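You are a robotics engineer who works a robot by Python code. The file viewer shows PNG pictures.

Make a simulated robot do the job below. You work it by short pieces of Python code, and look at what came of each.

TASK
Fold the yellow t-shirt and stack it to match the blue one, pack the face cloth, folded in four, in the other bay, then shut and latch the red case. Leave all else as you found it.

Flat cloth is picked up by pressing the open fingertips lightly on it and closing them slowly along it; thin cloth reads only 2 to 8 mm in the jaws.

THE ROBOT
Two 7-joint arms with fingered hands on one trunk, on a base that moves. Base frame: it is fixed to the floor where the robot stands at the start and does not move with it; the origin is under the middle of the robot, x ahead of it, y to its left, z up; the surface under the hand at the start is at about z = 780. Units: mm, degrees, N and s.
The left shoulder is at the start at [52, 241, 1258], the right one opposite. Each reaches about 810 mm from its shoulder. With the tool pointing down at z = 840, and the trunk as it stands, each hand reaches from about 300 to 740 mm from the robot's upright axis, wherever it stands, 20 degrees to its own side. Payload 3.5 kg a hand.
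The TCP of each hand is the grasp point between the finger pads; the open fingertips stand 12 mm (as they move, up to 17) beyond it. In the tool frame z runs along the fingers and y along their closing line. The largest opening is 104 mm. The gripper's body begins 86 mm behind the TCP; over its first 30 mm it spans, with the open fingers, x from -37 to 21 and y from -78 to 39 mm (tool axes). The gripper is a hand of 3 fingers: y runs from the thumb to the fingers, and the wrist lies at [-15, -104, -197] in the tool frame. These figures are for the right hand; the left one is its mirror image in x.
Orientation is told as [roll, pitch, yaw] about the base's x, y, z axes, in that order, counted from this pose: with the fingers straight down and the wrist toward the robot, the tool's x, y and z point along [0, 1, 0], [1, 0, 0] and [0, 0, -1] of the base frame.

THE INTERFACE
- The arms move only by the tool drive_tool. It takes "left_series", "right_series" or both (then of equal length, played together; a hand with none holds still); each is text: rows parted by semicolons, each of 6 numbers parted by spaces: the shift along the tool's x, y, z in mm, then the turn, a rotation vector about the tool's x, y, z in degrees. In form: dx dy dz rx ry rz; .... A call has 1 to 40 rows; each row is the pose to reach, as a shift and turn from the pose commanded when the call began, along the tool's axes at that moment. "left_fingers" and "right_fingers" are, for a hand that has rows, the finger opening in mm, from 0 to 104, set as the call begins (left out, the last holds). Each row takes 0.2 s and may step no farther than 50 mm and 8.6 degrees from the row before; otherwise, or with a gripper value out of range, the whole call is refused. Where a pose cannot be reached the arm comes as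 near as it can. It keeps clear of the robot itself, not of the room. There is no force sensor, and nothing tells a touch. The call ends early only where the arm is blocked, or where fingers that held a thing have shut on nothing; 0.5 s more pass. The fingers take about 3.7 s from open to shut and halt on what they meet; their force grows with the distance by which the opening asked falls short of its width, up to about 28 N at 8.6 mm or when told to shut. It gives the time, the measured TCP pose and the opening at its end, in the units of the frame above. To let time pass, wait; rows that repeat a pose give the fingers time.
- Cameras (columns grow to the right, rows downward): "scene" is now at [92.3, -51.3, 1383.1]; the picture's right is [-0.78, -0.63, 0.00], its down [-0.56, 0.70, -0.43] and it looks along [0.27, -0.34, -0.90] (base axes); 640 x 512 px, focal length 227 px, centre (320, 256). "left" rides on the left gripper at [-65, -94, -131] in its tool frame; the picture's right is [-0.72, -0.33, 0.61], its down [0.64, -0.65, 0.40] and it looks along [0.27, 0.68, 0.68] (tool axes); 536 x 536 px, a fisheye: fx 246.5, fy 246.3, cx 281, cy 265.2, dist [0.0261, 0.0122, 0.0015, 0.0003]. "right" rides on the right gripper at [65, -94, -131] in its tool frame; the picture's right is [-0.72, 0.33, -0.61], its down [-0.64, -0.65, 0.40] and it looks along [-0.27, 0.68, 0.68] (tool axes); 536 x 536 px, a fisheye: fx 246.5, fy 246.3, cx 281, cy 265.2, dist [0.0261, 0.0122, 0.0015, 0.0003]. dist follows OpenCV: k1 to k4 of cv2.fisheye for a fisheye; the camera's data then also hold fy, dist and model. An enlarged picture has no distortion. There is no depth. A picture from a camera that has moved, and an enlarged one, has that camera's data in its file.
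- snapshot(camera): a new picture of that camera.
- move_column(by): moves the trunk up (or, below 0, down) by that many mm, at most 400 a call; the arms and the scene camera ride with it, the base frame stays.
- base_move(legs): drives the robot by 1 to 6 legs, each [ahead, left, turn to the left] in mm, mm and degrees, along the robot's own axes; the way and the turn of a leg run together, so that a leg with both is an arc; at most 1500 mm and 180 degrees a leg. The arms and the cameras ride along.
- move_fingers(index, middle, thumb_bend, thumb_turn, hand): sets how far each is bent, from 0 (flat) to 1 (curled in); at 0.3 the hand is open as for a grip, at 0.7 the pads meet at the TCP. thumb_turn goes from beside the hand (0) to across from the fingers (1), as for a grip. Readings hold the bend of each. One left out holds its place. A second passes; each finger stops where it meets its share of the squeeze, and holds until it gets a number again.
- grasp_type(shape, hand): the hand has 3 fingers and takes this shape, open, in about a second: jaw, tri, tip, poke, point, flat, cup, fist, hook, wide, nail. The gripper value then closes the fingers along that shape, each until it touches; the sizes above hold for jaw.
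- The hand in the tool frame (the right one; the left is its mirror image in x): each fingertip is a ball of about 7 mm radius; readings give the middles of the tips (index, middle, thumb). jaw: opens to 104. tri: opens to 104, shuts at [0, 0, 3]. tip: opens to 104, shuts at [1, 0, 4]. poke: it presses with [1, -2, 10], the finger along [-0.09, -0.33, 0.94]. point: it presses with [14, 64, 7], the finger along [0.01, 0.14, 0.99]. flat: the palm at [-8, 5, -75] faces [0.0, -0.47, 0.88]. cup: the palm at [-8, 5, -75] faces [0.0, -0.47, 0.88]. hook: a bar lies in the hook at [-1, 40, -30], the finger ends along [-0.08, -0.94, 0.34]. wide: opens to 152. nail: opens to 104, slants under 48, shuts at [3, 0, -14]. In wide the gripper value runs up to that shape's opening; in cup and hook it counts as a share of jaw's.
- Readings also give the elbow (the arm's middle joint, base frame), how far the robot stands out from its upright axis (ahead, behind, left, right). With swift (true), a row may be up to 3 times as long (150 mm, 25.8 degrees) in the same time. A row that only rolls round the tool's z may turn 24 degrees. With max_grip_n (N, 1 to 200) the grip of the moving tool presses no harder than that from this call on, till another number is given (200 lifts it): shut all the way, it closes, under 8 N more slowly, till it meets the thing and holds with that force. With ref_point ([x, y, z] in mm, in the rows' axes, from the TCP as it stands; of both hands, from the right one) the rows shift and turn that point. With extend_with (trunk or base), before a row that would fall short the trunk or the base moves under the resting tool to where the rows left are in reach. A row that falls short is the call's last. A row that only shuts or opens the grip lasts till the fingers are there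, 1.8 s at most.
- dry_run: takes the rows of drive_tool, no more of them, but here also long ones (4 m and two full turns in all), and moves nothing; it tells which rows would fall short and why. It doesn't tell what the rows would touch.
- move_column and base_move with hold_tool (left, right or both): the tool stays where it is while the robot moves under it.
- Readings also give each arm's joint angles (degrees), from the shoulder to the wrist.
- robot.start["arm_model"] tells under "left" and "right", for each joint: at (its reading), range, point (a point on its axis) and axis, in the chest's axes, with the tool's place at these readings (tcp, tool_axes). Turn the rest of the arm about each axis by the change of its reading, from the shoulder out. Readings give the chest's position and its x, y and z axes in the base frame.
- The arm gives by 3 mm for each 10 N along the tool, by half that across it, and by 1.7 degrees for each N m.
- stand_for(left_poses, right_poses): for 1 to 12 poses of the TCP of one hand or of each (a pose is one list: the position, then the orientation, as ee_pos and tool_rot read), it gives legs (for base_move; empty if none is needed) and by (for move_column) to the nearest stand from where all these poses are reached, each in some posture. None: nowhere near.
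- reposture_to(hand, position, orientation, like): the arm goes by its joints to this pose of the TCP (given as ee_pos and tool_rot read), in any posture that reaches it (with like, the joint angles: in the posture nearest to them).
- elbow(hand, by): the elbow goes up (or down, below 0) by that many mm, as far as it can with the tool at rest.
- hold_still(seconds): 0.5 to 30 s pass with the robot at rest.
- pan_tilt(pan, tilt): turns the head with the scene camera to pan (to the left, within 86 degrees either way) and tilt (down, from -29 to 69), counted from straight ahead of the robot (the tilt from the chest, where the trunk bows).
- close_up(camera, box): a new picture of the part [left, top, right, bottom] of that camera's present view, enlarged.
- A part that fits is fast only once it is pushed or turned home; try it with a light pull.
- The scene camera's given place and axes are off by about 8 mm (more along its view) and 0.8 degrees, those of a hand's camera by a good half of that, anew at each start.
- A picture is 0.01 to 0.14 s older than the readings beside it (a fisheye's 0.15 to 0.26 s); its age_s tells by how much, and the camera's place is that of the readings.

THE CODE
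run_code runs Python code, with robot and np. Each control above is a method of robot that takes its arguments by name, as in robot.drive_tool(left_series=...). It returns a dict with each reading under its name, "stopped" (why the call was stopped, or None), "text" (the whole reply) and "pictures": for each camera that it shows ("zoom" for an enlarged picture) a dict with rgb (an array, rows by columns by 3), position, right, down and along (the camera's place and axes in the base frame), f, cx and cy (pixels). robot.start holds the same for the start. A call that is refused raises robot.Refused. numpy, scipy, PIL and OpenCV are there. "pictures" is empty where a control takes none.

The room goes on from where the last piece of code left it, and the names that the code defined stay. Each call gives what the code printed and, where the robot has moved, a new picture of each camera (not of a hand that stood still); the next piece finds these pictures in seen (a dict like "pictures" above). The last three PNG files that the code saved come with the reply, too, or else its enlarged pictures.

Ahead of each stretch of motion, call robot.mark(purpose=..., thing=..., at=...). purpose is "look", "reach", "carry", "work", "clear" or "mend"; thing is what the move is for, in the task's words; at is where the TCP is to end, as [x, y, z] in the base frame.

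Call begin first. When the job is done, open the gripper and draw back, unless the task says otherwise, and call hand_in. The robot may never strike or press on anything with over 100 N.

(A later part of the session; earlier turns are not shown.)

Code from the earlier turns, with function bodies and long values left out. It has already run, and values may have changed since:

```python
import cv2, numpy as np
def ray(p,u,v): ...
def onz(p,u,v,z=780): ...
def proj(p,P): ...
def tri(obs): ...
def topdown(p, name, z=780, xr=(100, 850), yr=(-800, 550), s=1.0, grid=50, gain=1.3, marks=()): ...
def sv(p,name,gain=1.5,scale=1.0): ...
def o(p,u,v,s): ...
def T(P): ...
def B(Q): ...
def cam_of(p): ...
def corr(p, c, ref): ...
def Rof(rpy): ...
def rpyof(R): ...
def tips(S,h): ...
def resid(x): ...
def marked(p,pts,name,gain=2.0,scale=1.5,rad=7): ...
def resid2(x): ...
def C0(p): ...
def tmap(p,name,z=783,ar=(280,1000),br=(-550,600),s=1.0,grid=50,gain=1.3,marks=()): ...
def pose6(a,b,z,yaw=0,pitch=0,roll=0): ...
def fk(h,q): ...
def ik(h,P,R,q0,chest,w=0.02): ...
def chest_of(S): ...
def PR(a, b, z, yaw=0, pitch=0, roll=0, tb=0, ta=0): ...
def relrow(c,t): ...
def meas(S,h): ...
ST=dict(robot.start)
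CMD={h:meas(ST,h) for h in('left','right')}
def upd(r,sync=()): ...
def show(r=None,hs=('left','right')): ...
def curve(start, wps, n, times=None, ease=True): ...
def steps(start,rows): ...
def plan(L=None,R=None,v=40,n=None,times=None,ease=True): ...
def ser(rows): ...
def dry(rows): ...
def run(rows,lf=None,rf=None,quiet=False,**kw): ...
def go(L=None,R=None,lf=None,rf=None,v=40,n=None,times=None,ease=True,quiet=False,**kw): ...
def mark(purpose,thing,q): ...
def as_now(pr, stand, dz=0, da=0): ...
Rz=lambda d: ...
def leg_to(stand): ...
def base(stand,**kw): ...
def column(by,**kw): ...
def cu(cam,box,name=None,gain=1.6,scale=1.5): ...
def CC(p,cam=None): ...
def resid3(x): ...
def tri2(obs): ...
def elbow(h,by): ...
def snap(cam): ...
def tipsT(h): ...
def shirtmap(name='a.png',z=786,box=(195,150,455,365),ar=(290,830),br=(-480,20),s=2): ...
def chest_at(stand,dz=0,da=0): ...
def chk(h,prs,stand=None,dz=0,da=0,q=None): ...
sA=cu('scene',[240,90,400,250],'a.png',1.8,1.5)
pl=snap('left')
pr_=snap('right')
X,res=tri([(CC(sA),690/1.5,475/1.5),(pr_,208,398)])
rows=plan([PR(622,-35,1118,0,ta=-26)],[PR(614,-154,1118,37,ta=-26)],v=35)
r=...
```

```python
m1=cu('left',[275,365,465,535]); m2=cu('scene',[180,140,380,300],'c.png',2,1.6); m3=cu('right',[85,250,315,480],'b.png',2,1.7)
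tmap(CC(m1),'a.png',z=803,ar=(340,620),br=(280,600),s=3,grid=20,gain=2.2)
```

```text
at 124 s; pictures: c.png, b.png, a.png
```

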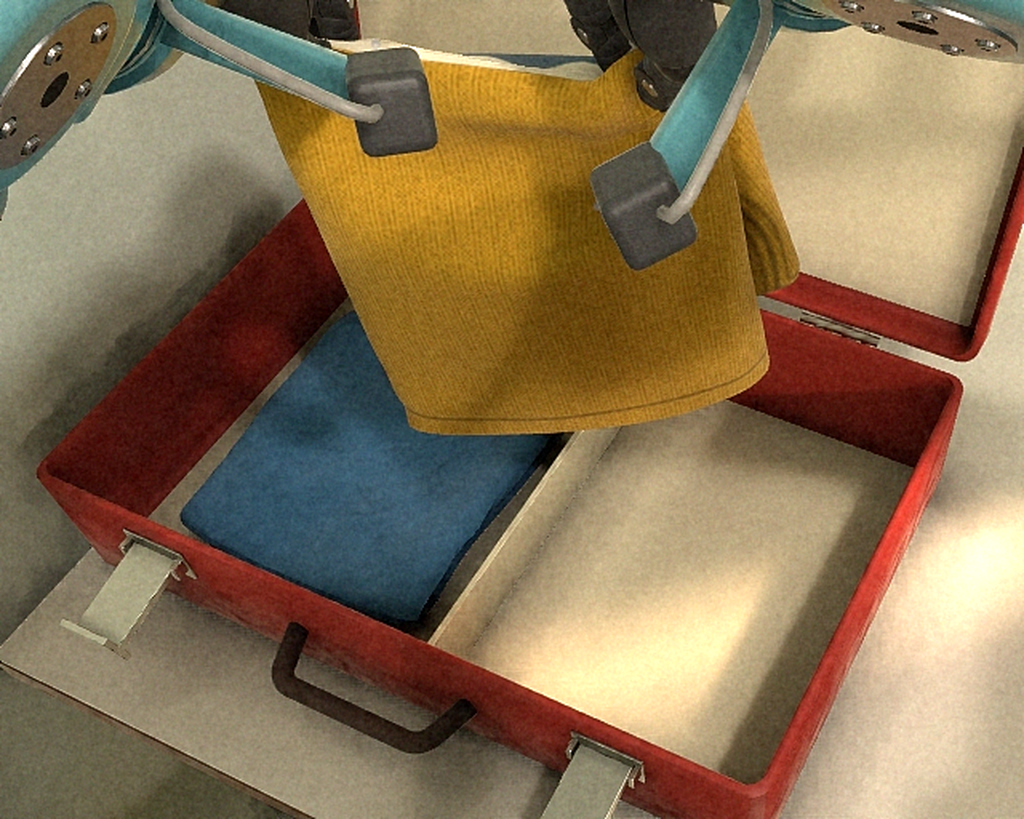

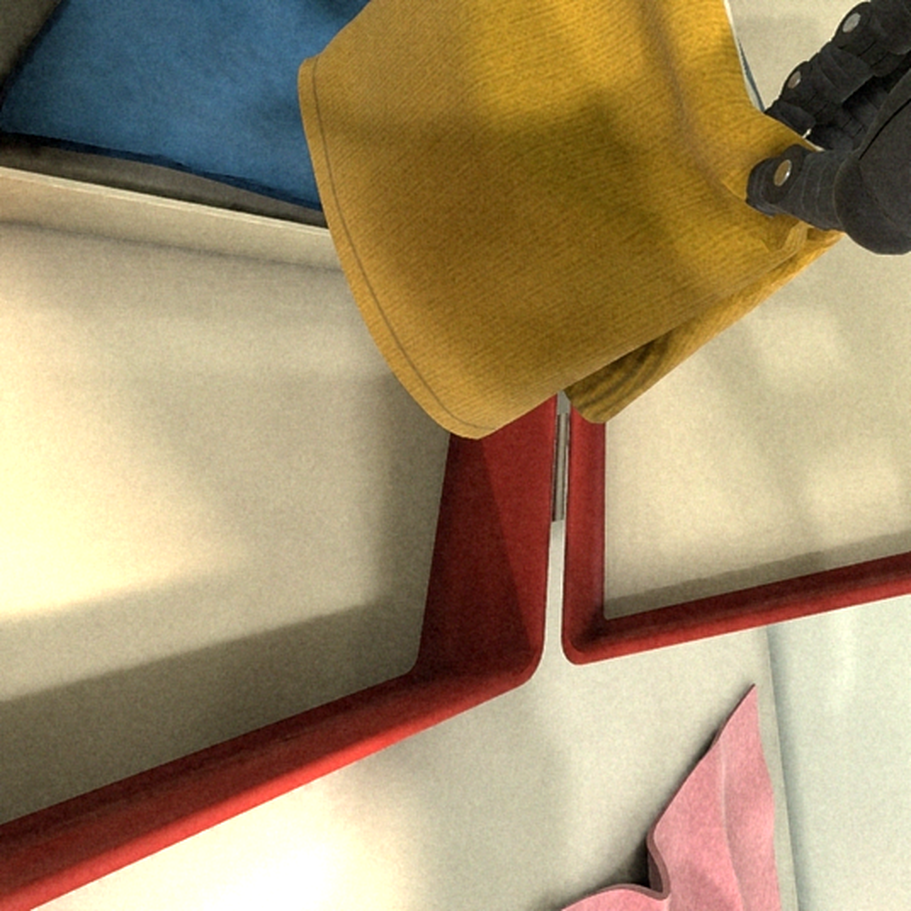

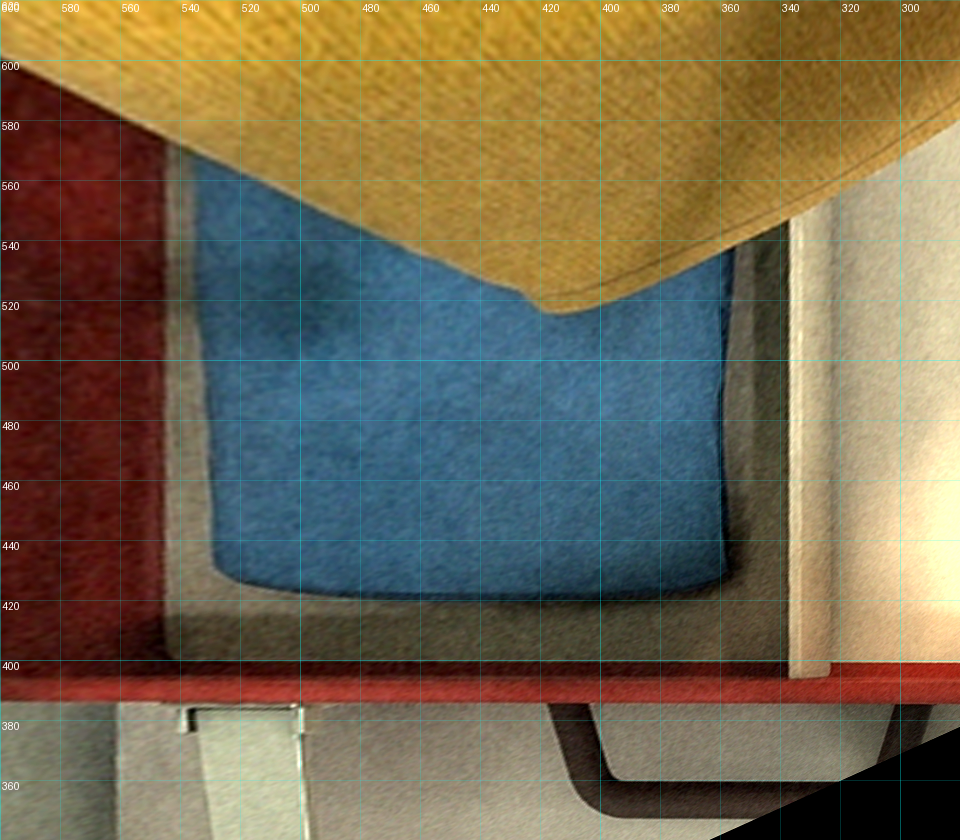

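```python
rows=plan([PR(570,470,1115,12,ta=-26),PR(606,509,1095,5,ta=-26),PR(612,509,1040,5,ta=-25)],[PR(590,352,1115,49,ta=-26),PR(604,390,1095,42,ta=-26),PR(610,390,1040,42,ta=-25)],v=32); dry(rows)
r=run(rows)
m2=cu('scene',[150,130,330,290],'c.png',2.2,1.6); m3=cu('right',[70,150,330,450],'b.png',2.2,1.7); m1=cu('left',[260,230,530,480],'a.png',2.4,1.7)
```

```text
every row is in reach
left fingertips at the last pose, as now bent (base frame): [[736.0, 306.0, 1038.0], [741.0, 320.0, 1039.0], [723.0, 316.0, 1033.0]]
right fingertips at the last pose, as now bent (base frame): [[700.0, 209.0, 1036.0], [706.0, 193.0, 1040.0], [686.0, 195.0, 1033.0]]
left tcp [ 612.1  509.1 1040.3] err [0.1 0.1 0.3] rpyT [ -2.1 -24.7   5.4] w 0.0 elbow [ 175.7  452.5 1085. ] q [56, 27, -26, 75, 47, -52, -5]
right tcp [ 609.8  390.1 1039.4] err [-0.2  0.1 -0.6] rpyT [-17.6 -18.3  45. ] w 0.0 elbow [ 433.9   31.5 1203. ] q [88, -17, -88, 47, 26, -65, 55]
t 126.4 base [82.2  2. ] 25.7 chest [ 112.1   15.4 1243.6] travel [-338.0, 416.0]
at 127 s; pictures: scene, right, left, c.png, b.png, a.png
```

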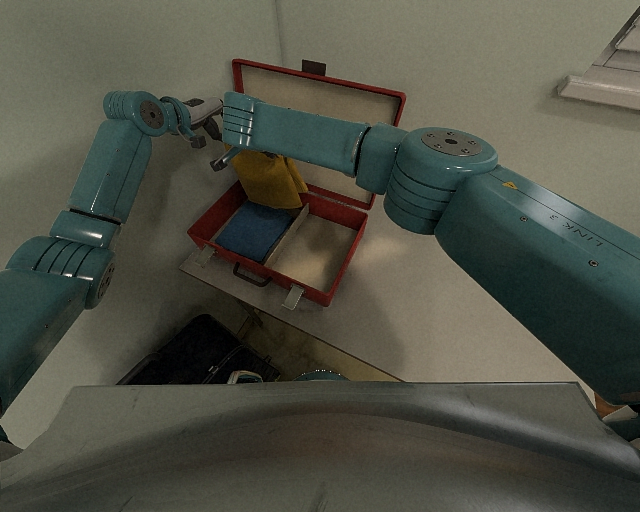

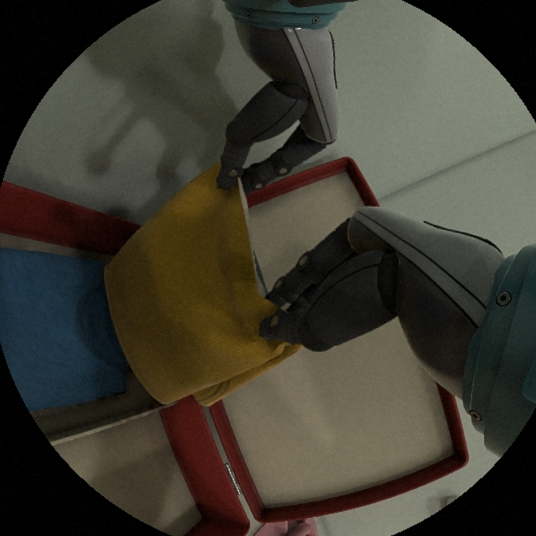

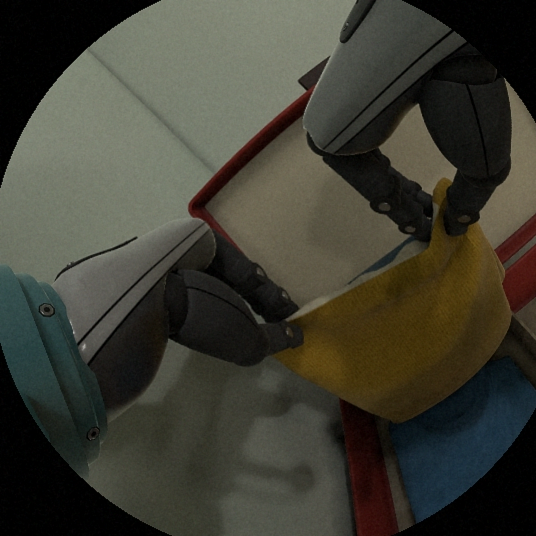

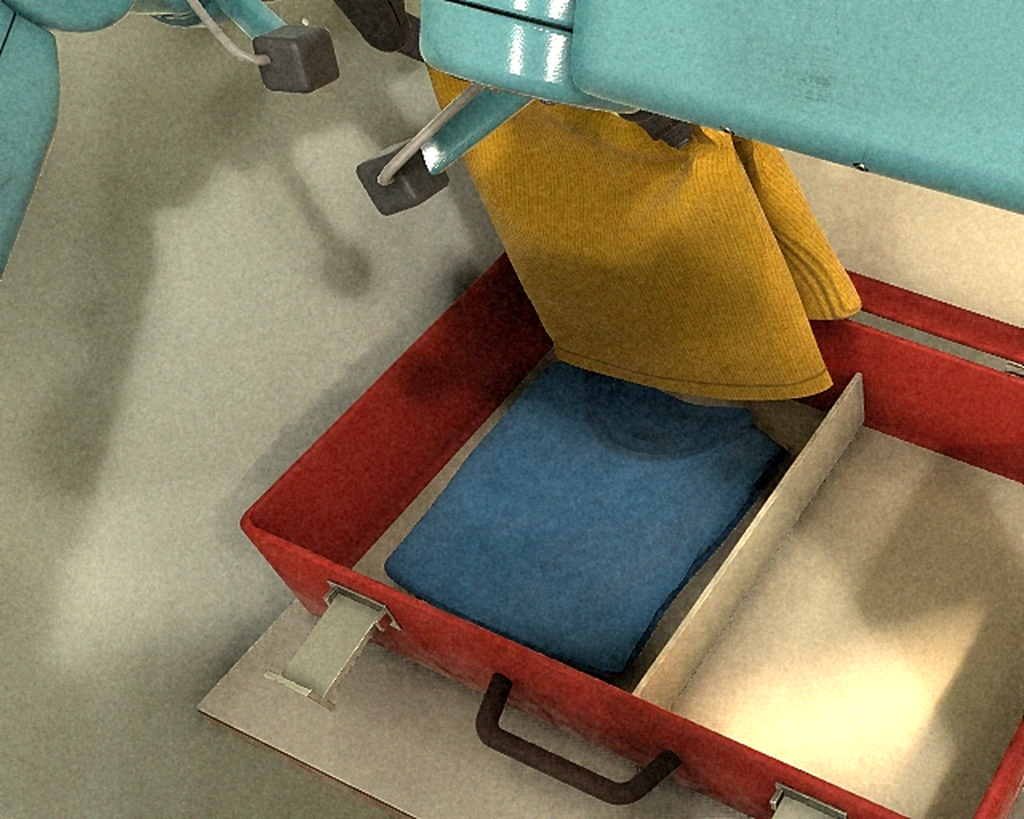

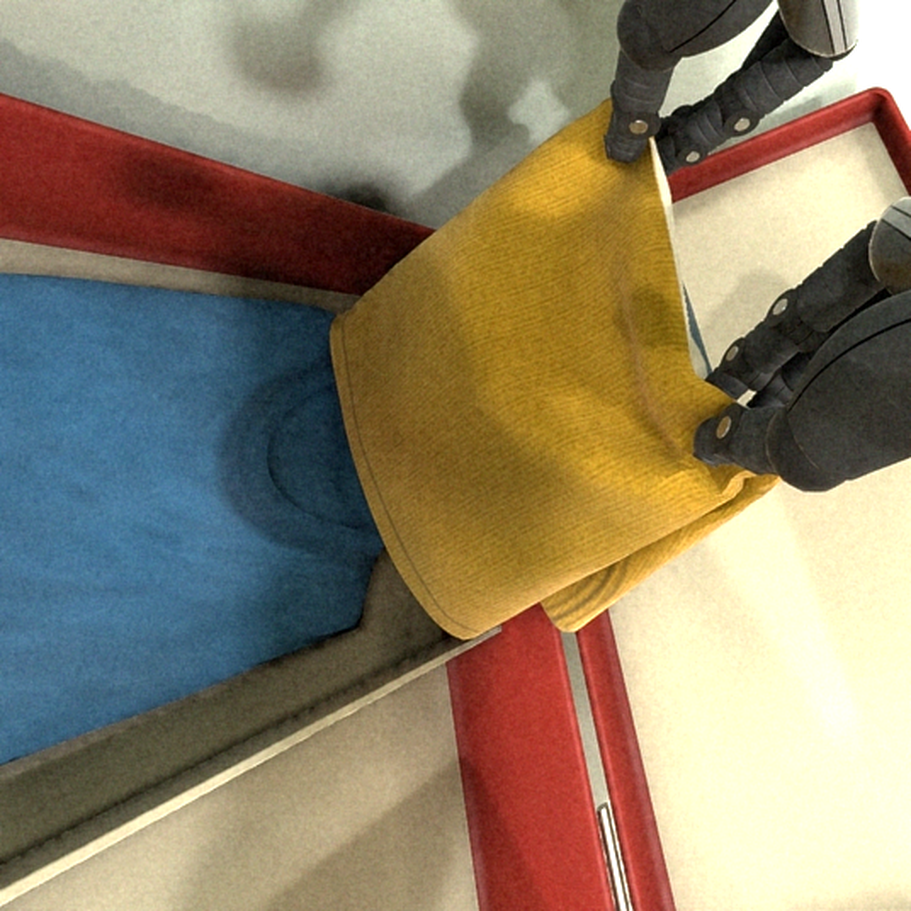

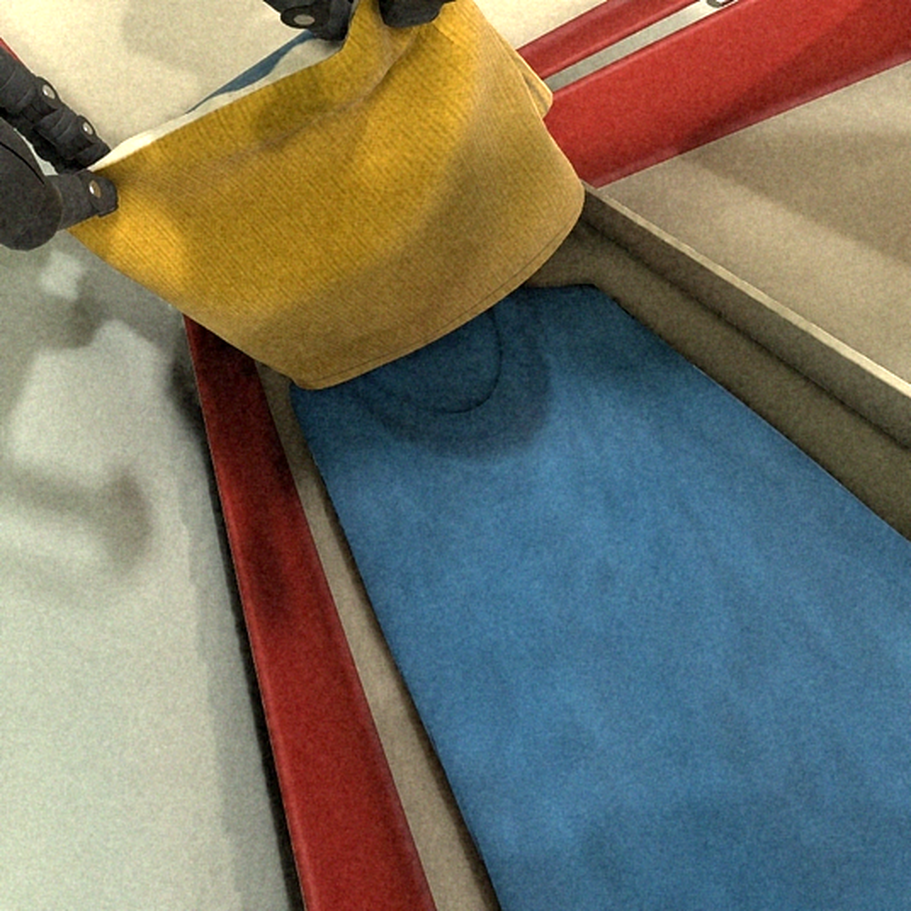

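```python
print('hem L',tri2([o(m2,556,355,1.6),o(m3,333,325,1.7),o(m1,305,388,1.7)]))
print('hem R',tri2([o(m2,832,385,1.6),o(m3,465,638,1.7),o(m1,584,195,1.7)]))
print('top R',tri2([o(m2,860,310,1.6),o(m3,570,632,1.7),o(m1,552,100,1.7)]))
print('div far top',tri2([o(m2,859,374,1.6),o(m3,500,629,1.7)]))
print('blue neck front',tri2([o(m3,270,455,1.7),o(m1,470,410,1.7)]), 'blue R shoulder',tri2([o(m2,783,450,1.6),o(m3,359,627,1.7),o(m1,590,285,1.7)]))
```

```text
hem L (array([606.7, 516.8, 822.9]), array([3.7, 3.7, 1.2]))
hem R (array([643.2, 333.4, 840.6]), array([1.2, 2.3, 3.4]))
top R (array([661.3, 320.3, 892.3]), array([0.9, 2.2, 3.1]))
div far top (array([670.4, 326.9, 832.4]), array([2.2, 2.2]))
blue neck front (array([581.7, 445.4, 814.4]), array([0.2, 0.2])) blue R shoulder (array([620.5, 357.1, 795.9]), array([3.4, 2.9, 1.4]))
at 127 s; pictures: none, as the robot has not moved
```

```python
rows=plan([PR(614,516,1022,3,ta=-23),PR(590,516,995,3,ta=-22),PR(535,513,942,3,ta=-18)],[PR(612,397,1012,39,ta=-23),PR(592,397,987,39,ta=-22),PR(538,394,938,39,ta=-18)],v=25); dry(rows)
r=run(rows)
m2=cu('scene',[150,130,330,290],'c.png',2.2,1.6); m3=cu('right',[70,150,370,450],'b.png',2.2,1.7); m1=cu('left',[230,200,530,480],'a.png',2.4,1.7)
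```

```text
every row is in reach
left fingertips at the last pose, as now bent (base frame): [[664.0, 332.0, 939.0], [668.0, 345.0, 940.0], [650.0, 342.0, 936.0]]
right fingertips at the last pose, as now bent (base frame): [[631.0, 231.0, 933.0], [636.0, 214.0, 936.0], [617.0, 219.0, 931.0]]
left tcp [535.  512.7 942.6] err [ 0.  -0.3  0.6] rpyT [ -0.7 -18.2   3.1] w 0.0 elbow [ 105.   458.7 1048. ] q [40, 35, -24, 84, 50, -50, -8]
right tcp [537.4 394.2 938.5] err [-0.6  0.2  0.5] rpyT [-11.3 -14.   40.3] w 0.0 elbow [ 404.2   40.5 1153. ] q [76, -22, -92, 46, 21, -66, 68]
t 129.3 base [82.2  2. ] 25.7 chest [ 111.8   15.3 1244.2] travel [-338.0, 416.0]
at 130 s; pictures: scene, right, left, c.png, b.png, a.png
```

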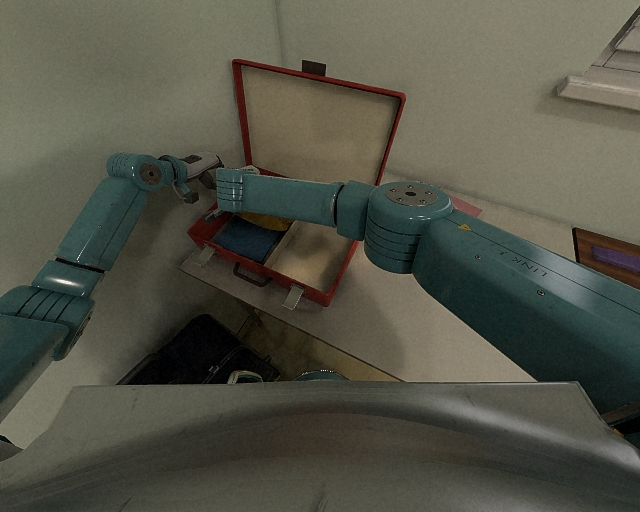

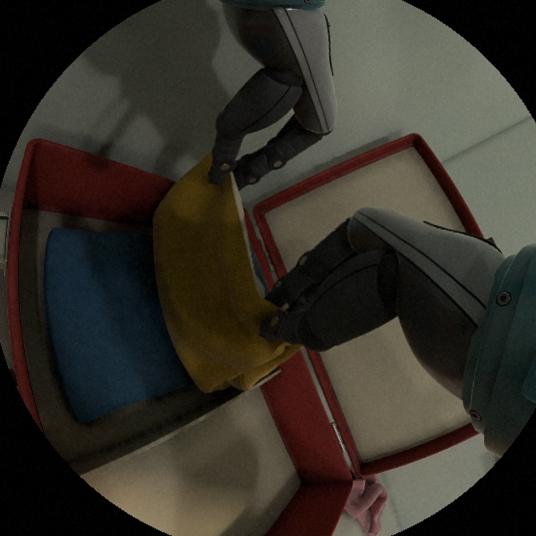

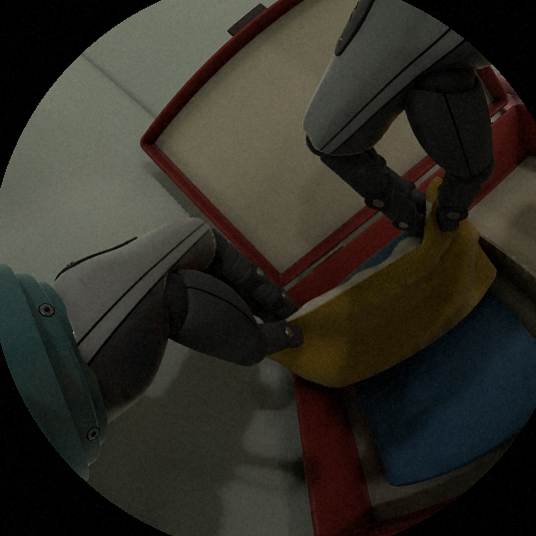

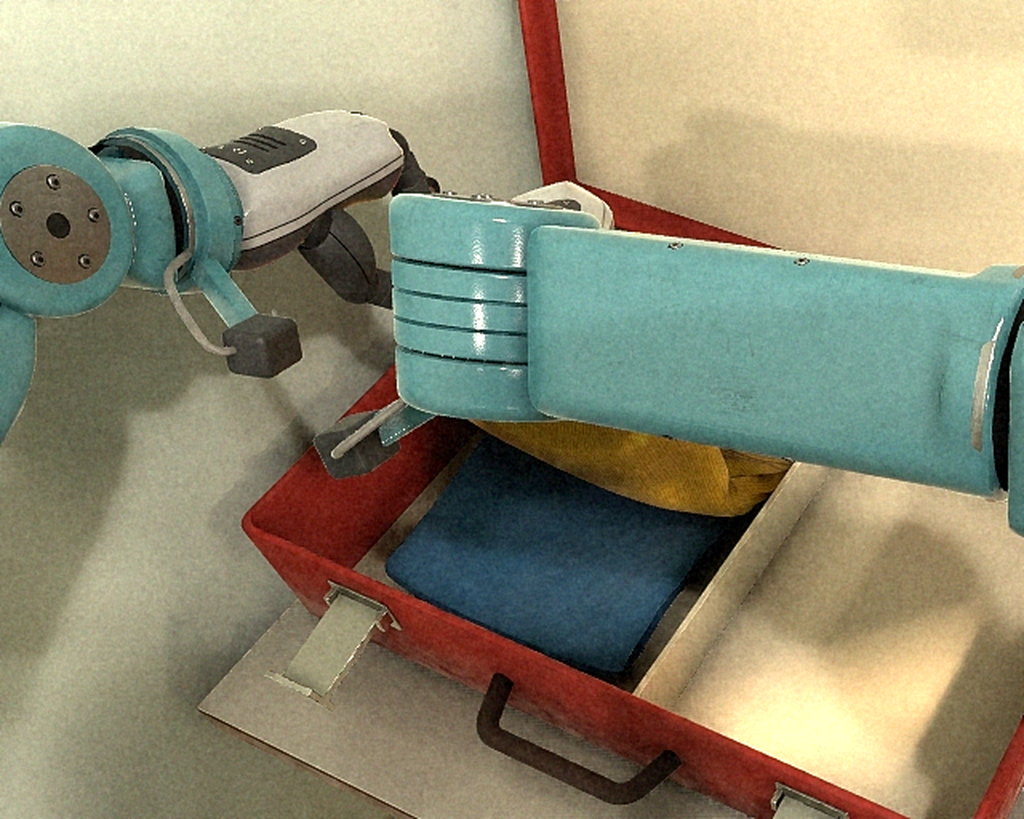

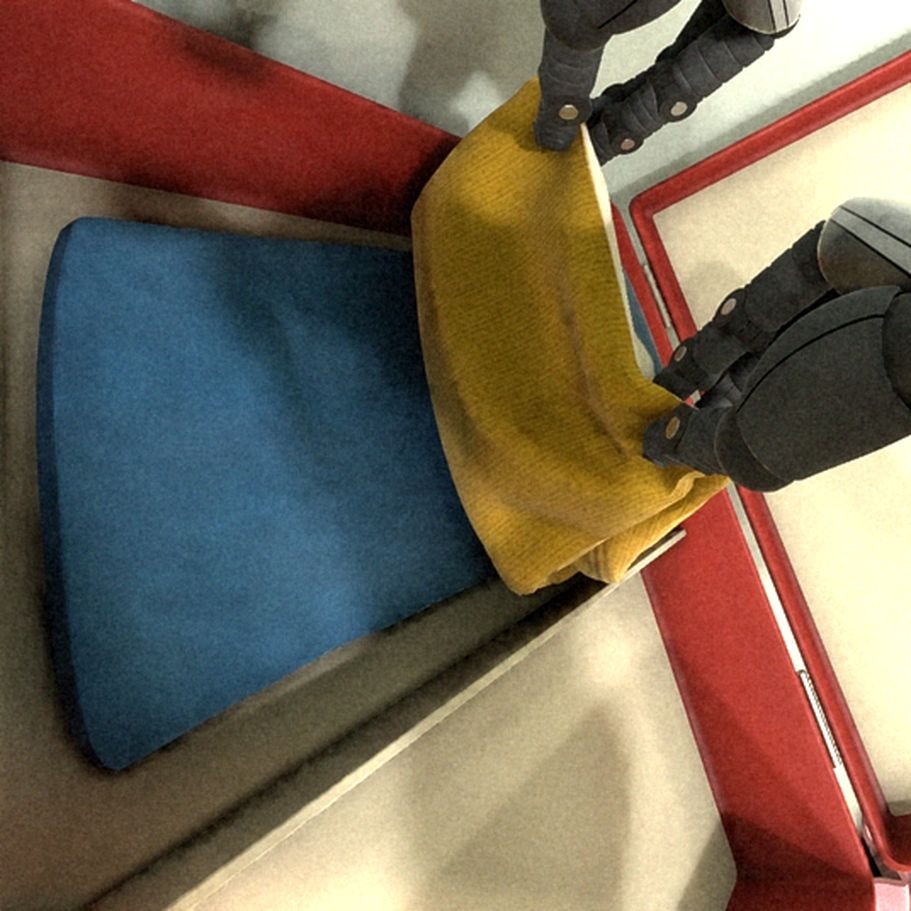

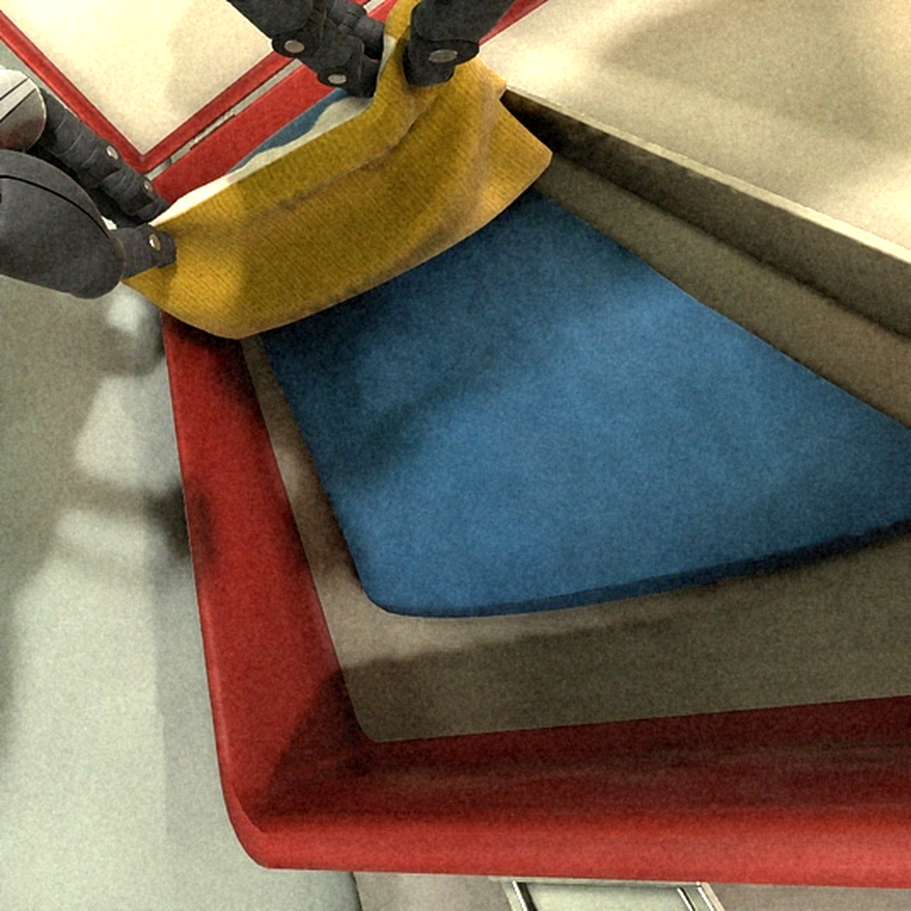

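```python
rows=plan([PR(485,510,895,3,ta=-13),PR(452,508,858,3,ta=-8),PR(444,508,836,3,ta=-5)],[PR(488,391,893,39,ta=-13),PR(455,389,857,39,ta=-8),PR(447,389,836,39,ta=-5)],v=25); dry(rows)
r=run(rows)
m2=cu('scene',[180,170,330,290],'c.png',2.6,1.6); m3=cu('right',[130,110,430,410],'b.png',2.6,1.7); m1=cu('left',[200,120,530,450],'a.png',2.8,1.7)
```

```text
right hand would fall short: row 6, 7, 8 (row 6: joint 2 at its end (1 is at the shoulder); short by 8.0 mm and 1.0 degrees; the last pose is in reach with the trunk moved by -50.0 mm; with extend_with the robot looks for a place from which the rows are in reach)
left fingertips at the last pose, as now bent (base frame): [[574.0, 353.0, 832.0], [579.0, 371.0, 833.0], [560.0, 364.0, 832.0]]
right fingertips at the last pose, as now bent (base frame): [[541.0, 253.0, 832.0], [547.0, 236.0, 832.0], [527.0, 241.0, 831.0]]
left tcp [453.3 508.1 859.8] err [ 9.3  0.1 23.8] rpyT [-0.4 -8.4  2.9] w 0.0 elbow [  46.2  460.1 1035. ] q [28, 41, -24, 90, 50, -50, -6]
right tcp [460.4 388.6 864.6] err [13.4 -0.4 28.6] rpyT [-5.5 -7.  39.3] w 0.0 elbow [ 375.9   37.3 1107. ] q [65, -23, -89, 48, 16, -67, 71]
t 131.5 base [82.2  2. ] 25.7 chest [ 111.7   15.4 1244.5] travel [-338.0, 416.0]
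at 131 s; pictures: scene, right, left, c.png, b.png, a.png
```

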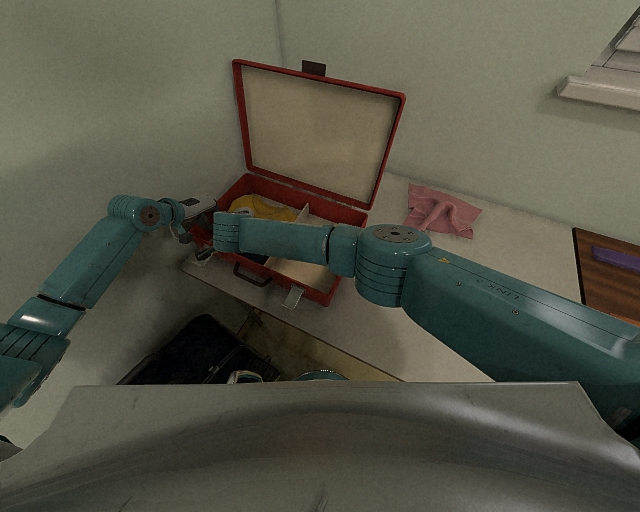

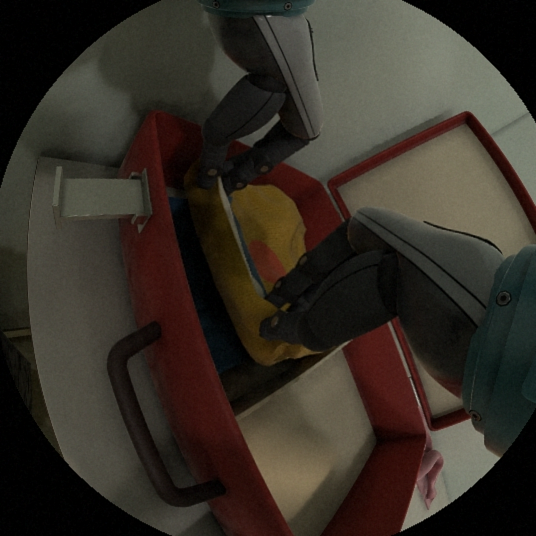

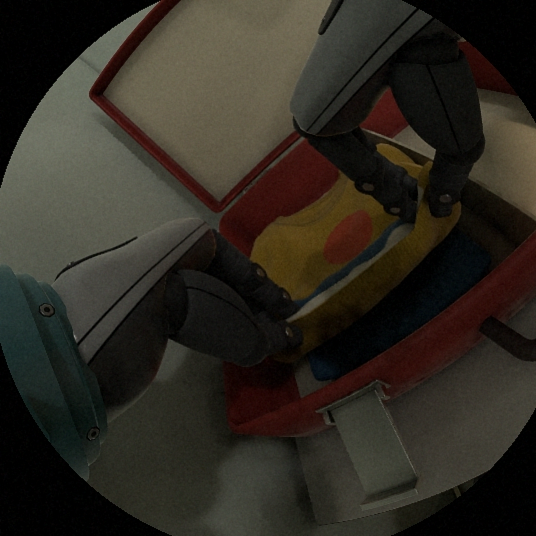

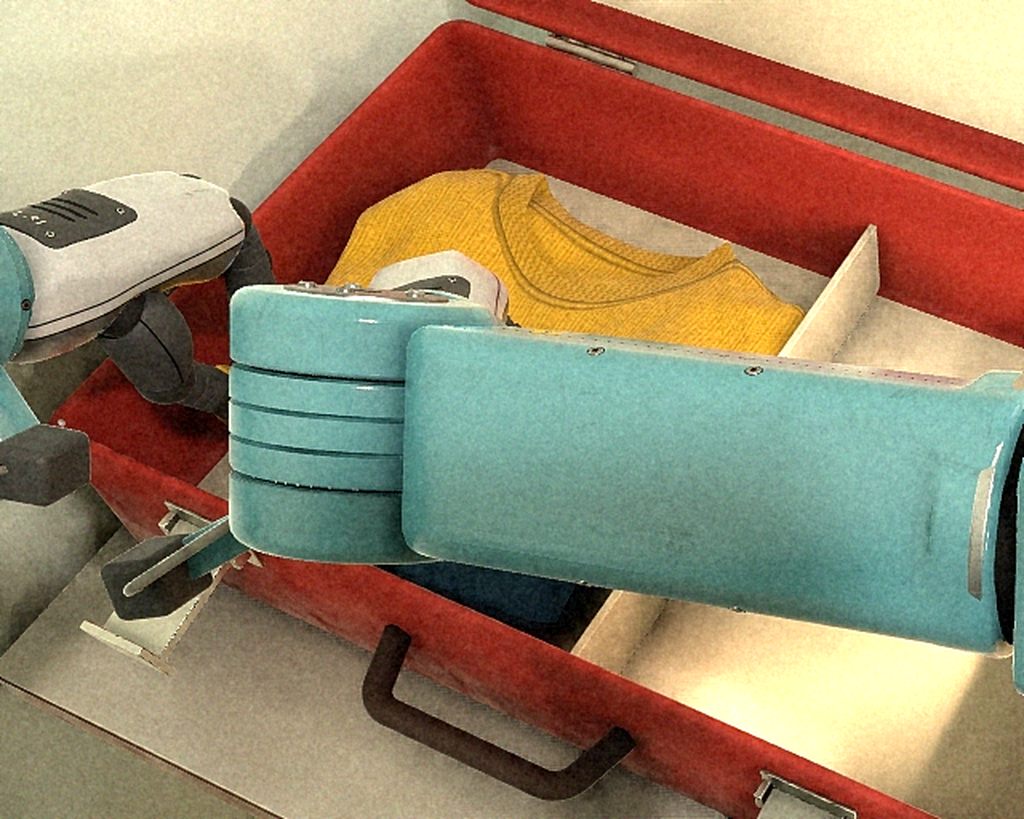

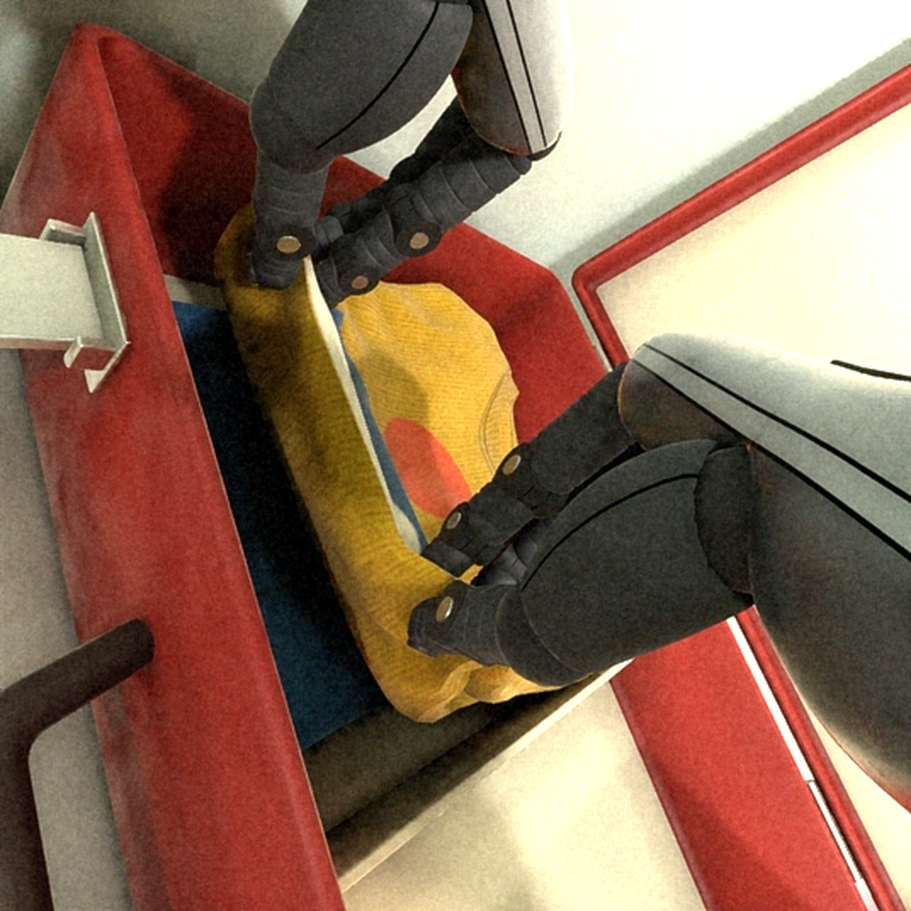

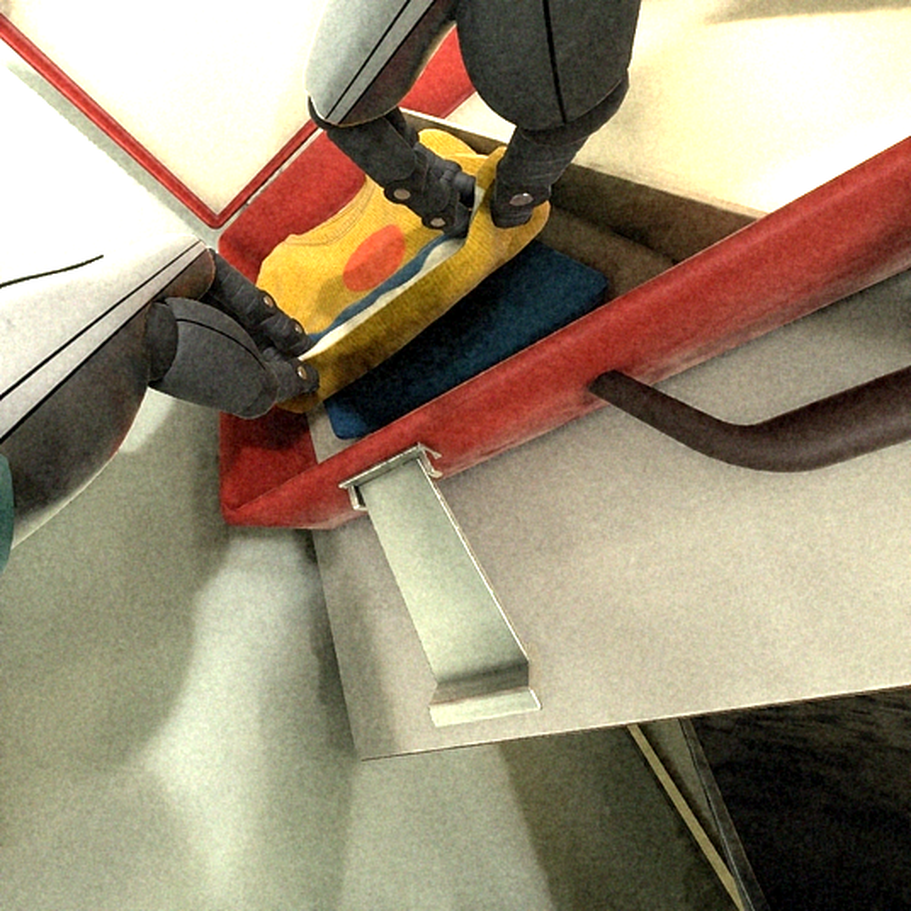

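```python
upd({},('left','right'))
_run=run
def run(rows,lf=None,rf=None,quiet=False,force=False,**kw):
    t=robot.dry_run(**ser(rows))['text']
    if 'fall short' in t and not force: raise RuntimeError(t)
    r=_run(rows,lf,rf,quiet,**kw)
    for h in rows:
        if np.linalg.norm(meas(ST,h)[0]-CMD[h][0])>12: print('OFF',h,r['text'][:300]); 
    return r
tmap(CC(m2),'a.png',z=825,ar=(380,720),br=(280,600),s=3,grid=20,gain=2.2)
print('tipL',tri2([o(m2,545,177,1.6),o(m1,288,236,1.7)]),'neck front',tri2([o(m2,590,305,1.6),o(m3,480,445,1.7)]))
column(-60,hold_tool='both')
print(robot.dry_run(**ser({'left':[PR(444,508,836,3,ta=-5),PR(425,508,838,3,ta=18)],'right':[PR(447,389,836,39,ta=-5),PR(425,389,838,39,ta=18)]}))['text'])
```

```text
tipL (array([635.7, 497.2, 824.1]), array([3., 3.])) neck front (array([591.6, 455.6, 803.3]), array([12.4, 12.4]))
left tcp [453.3 508.1 860.6] err [0. 0. 0.] rpyT [-0.3 -8.4  2.9] w 0.0 elbow [ 46.4 484.1 992. ] q [31, 46, -21, 101, 51, -58, 1]
right tcp [460.9 388.9 865.7] err [0. 0. 0.] rpyT [-5.4 -7.1 39.2] w 0.0 elbow [ 415.7   36.6 1061. ] q [72, -20, -85, 63, 18, -79, 70]
t 133.0 base [82.2  2. ] 25.7 chest [ 126.9   22.6 1184.1] travel [-278.0, 476.0]
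chest axes [[0.9769, 0.1563, -0.1455], [-0.158, 0.9874, 0.0], [0.1437, 0.023, 0.9894]]
every row is in reach
left fingertips at the last pose, as now bent (base frame): [[552.0, 359.0, 831.0], [559.0, 378.0, 832.0], [541.0, 370.0, 838.0]]
right fingertips at the last pose, as now bent (base frame): [[518.0, 259.0, 833.0], [523.0, 242.0, 829.0], [505.0, 247.0, 836.0]]
at 133 s; pictures: scene, a.png
```

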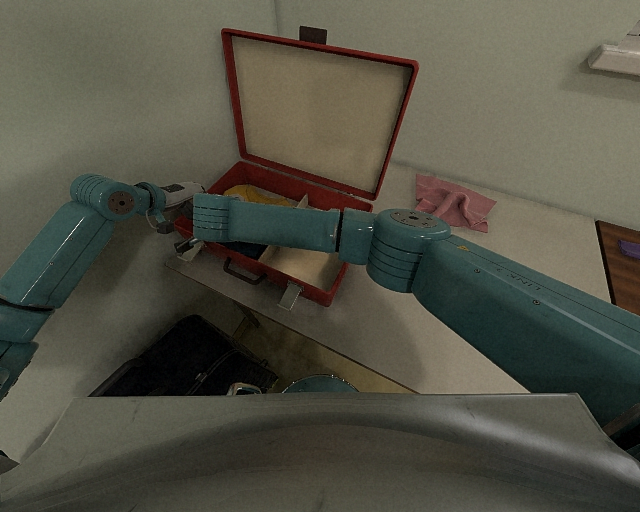

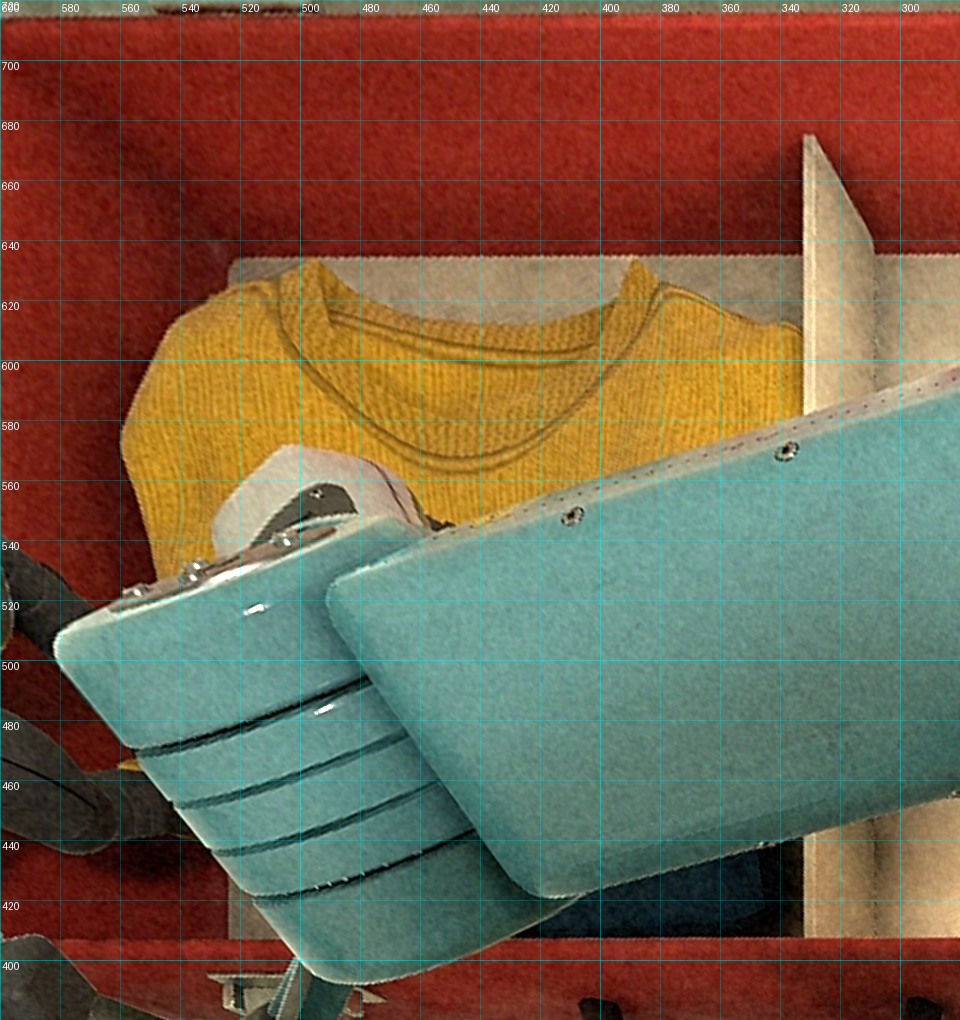

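```python
r=go([PR(446,508,845,3,ta=-3),PR(442,508,834,3,ta=2)],[PR(449,389,845,39,ta=-3),PR(445,389,834,39,ta=2)],n=4)
mark('clear','folded yellow t-shirt: let go and stroke the fold flat',(450,490,950))
r=go([PR(438,508,835,3,ta=10)],[PR(441,388,835,39,ta=10)],lf=14,rf=14,n=4)
m3=cu('right',[130,110,430,410],'b.png',2.6,1.7)
print(tipsT('left'),tipsT('right'))
```

```text
left tcp [441.8 507.1 833.8] err [-0.2 -0.9 -0.2] rpyT [-0.1  2.1  3. ] w 0.0 elbow [ 69.2 484.6 994. ] q [36, 44, -26, 96, 51, -67, 1]
right tcp [445.1 388.7 833.8] err [ 0.1 -0.3 -0.2] rpyT [ 1.   1.6 38.9] w 0.0 elbow [ 414.1   35.1 1056. ] q [71, -20, -84, 58, 28, -73, 69]
t 134.2 base [82.2  2. ] 25.7 chest [ 126.9   22.5 1184. ] travel [-278.0, 476.0]
left tcp [438.  507.8 834.6] err [ 0.  -0.2 -0.4] rpyT [ 0.4 10.1  3.1] w 15.2 elbow [  94.9  486.  1001. ] q [42, 42, -30, 92, 50, -76, 1]
right tcp [441.1 387.2 834. ] err [ 0.1 -0.8 -1. ] rpyT [ 6.3  8.  39.4] w 15.7 elbow [ 425.4   32.1 1065. ] q [73, -18, -84, 56, 39, -69, 67]
t 135.5 base [82.2  2. ] 25.7 chest [ 127.1   22.5 1183.3] travel [-278.0, 476.0]
[[453.9 502.3 827.1]
 [451.5 519.8 828. ]
 [426.2 507.3 834.6]] [[446.6 400.3 829.7]
 [458.2 387.4 827.1]
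 [432.5 379.6 833.2]]
at 135 s; pictures: scene, right, left, b.png
```

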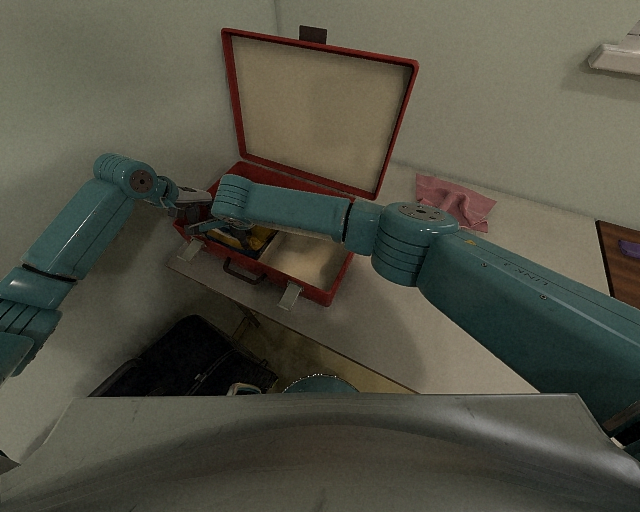

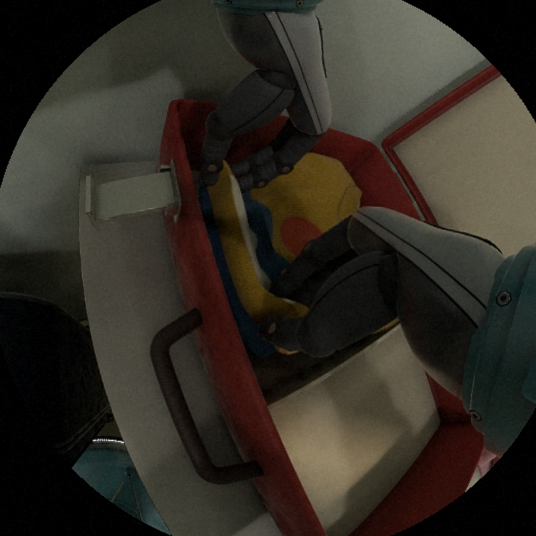

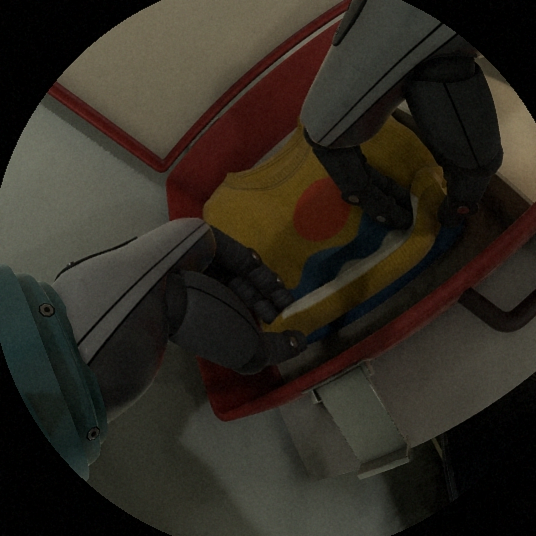

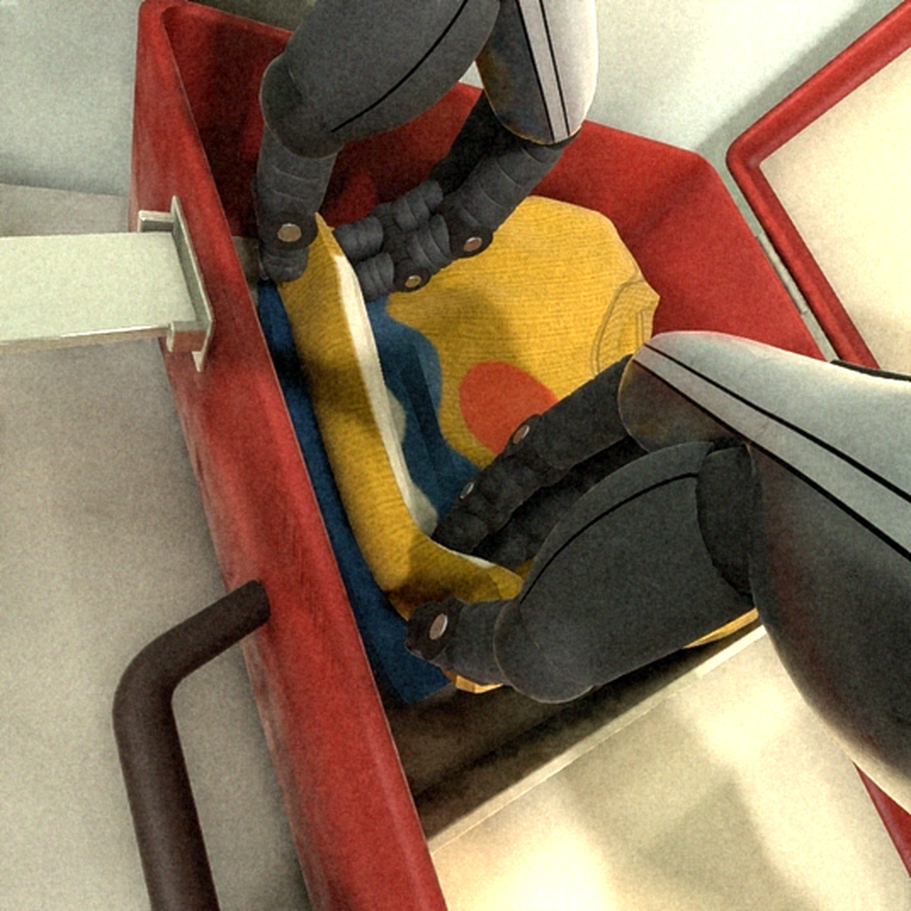

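```python
L=[PR(426,508,838,3,ta=19),PR(424,507,862,3,ta=19),PR(440,500,930,0,ta=8)]
R=[PR(424,372,837,39,ta=17),PR(421,366,862,39,ta=15),PR(430,200,940,35,ta=0)]
rows=plan(L,R,v=35,times=np.array([1,1.7,4]))
r=run(rows)
m2=cu('scene',[165,150,335,286],'c.png',2.6,1.6); tmap(CC(m2),'a.png',z=828,ar=(380,720),br=(280,600),s=3,grid=20,gain=2.2)
m1=cu('left',[230,200,500,470],'b.png',2.8,1.7)
```

```text
left tcp [440.1 499.6 929.8] err [ 0.1 -0.4 -0.2] rpyT [-0.1  8.2  0.2] w 11.8 elbow [ 108.1  501.3 1030. ] q [50, 44, -26, 99, 57, -88, 2]
right tcp [430.  199.6 939.7] err [ 0.  -0.4 -0.3] rpyT [ 0.1 -0.3 35.3] w 13.3 elbow [ 526.6  -91.2 1108. ] q [84, 12, -87, 122, 40, -101, 93]
t 138.5 base [82.2  2. ] 25.7 chest [ 126.9   22.2 1184.2] travel [-278.0, 476.0]
at 138 s; pictures: scene, right, left, c.png, a.png, b.png
```

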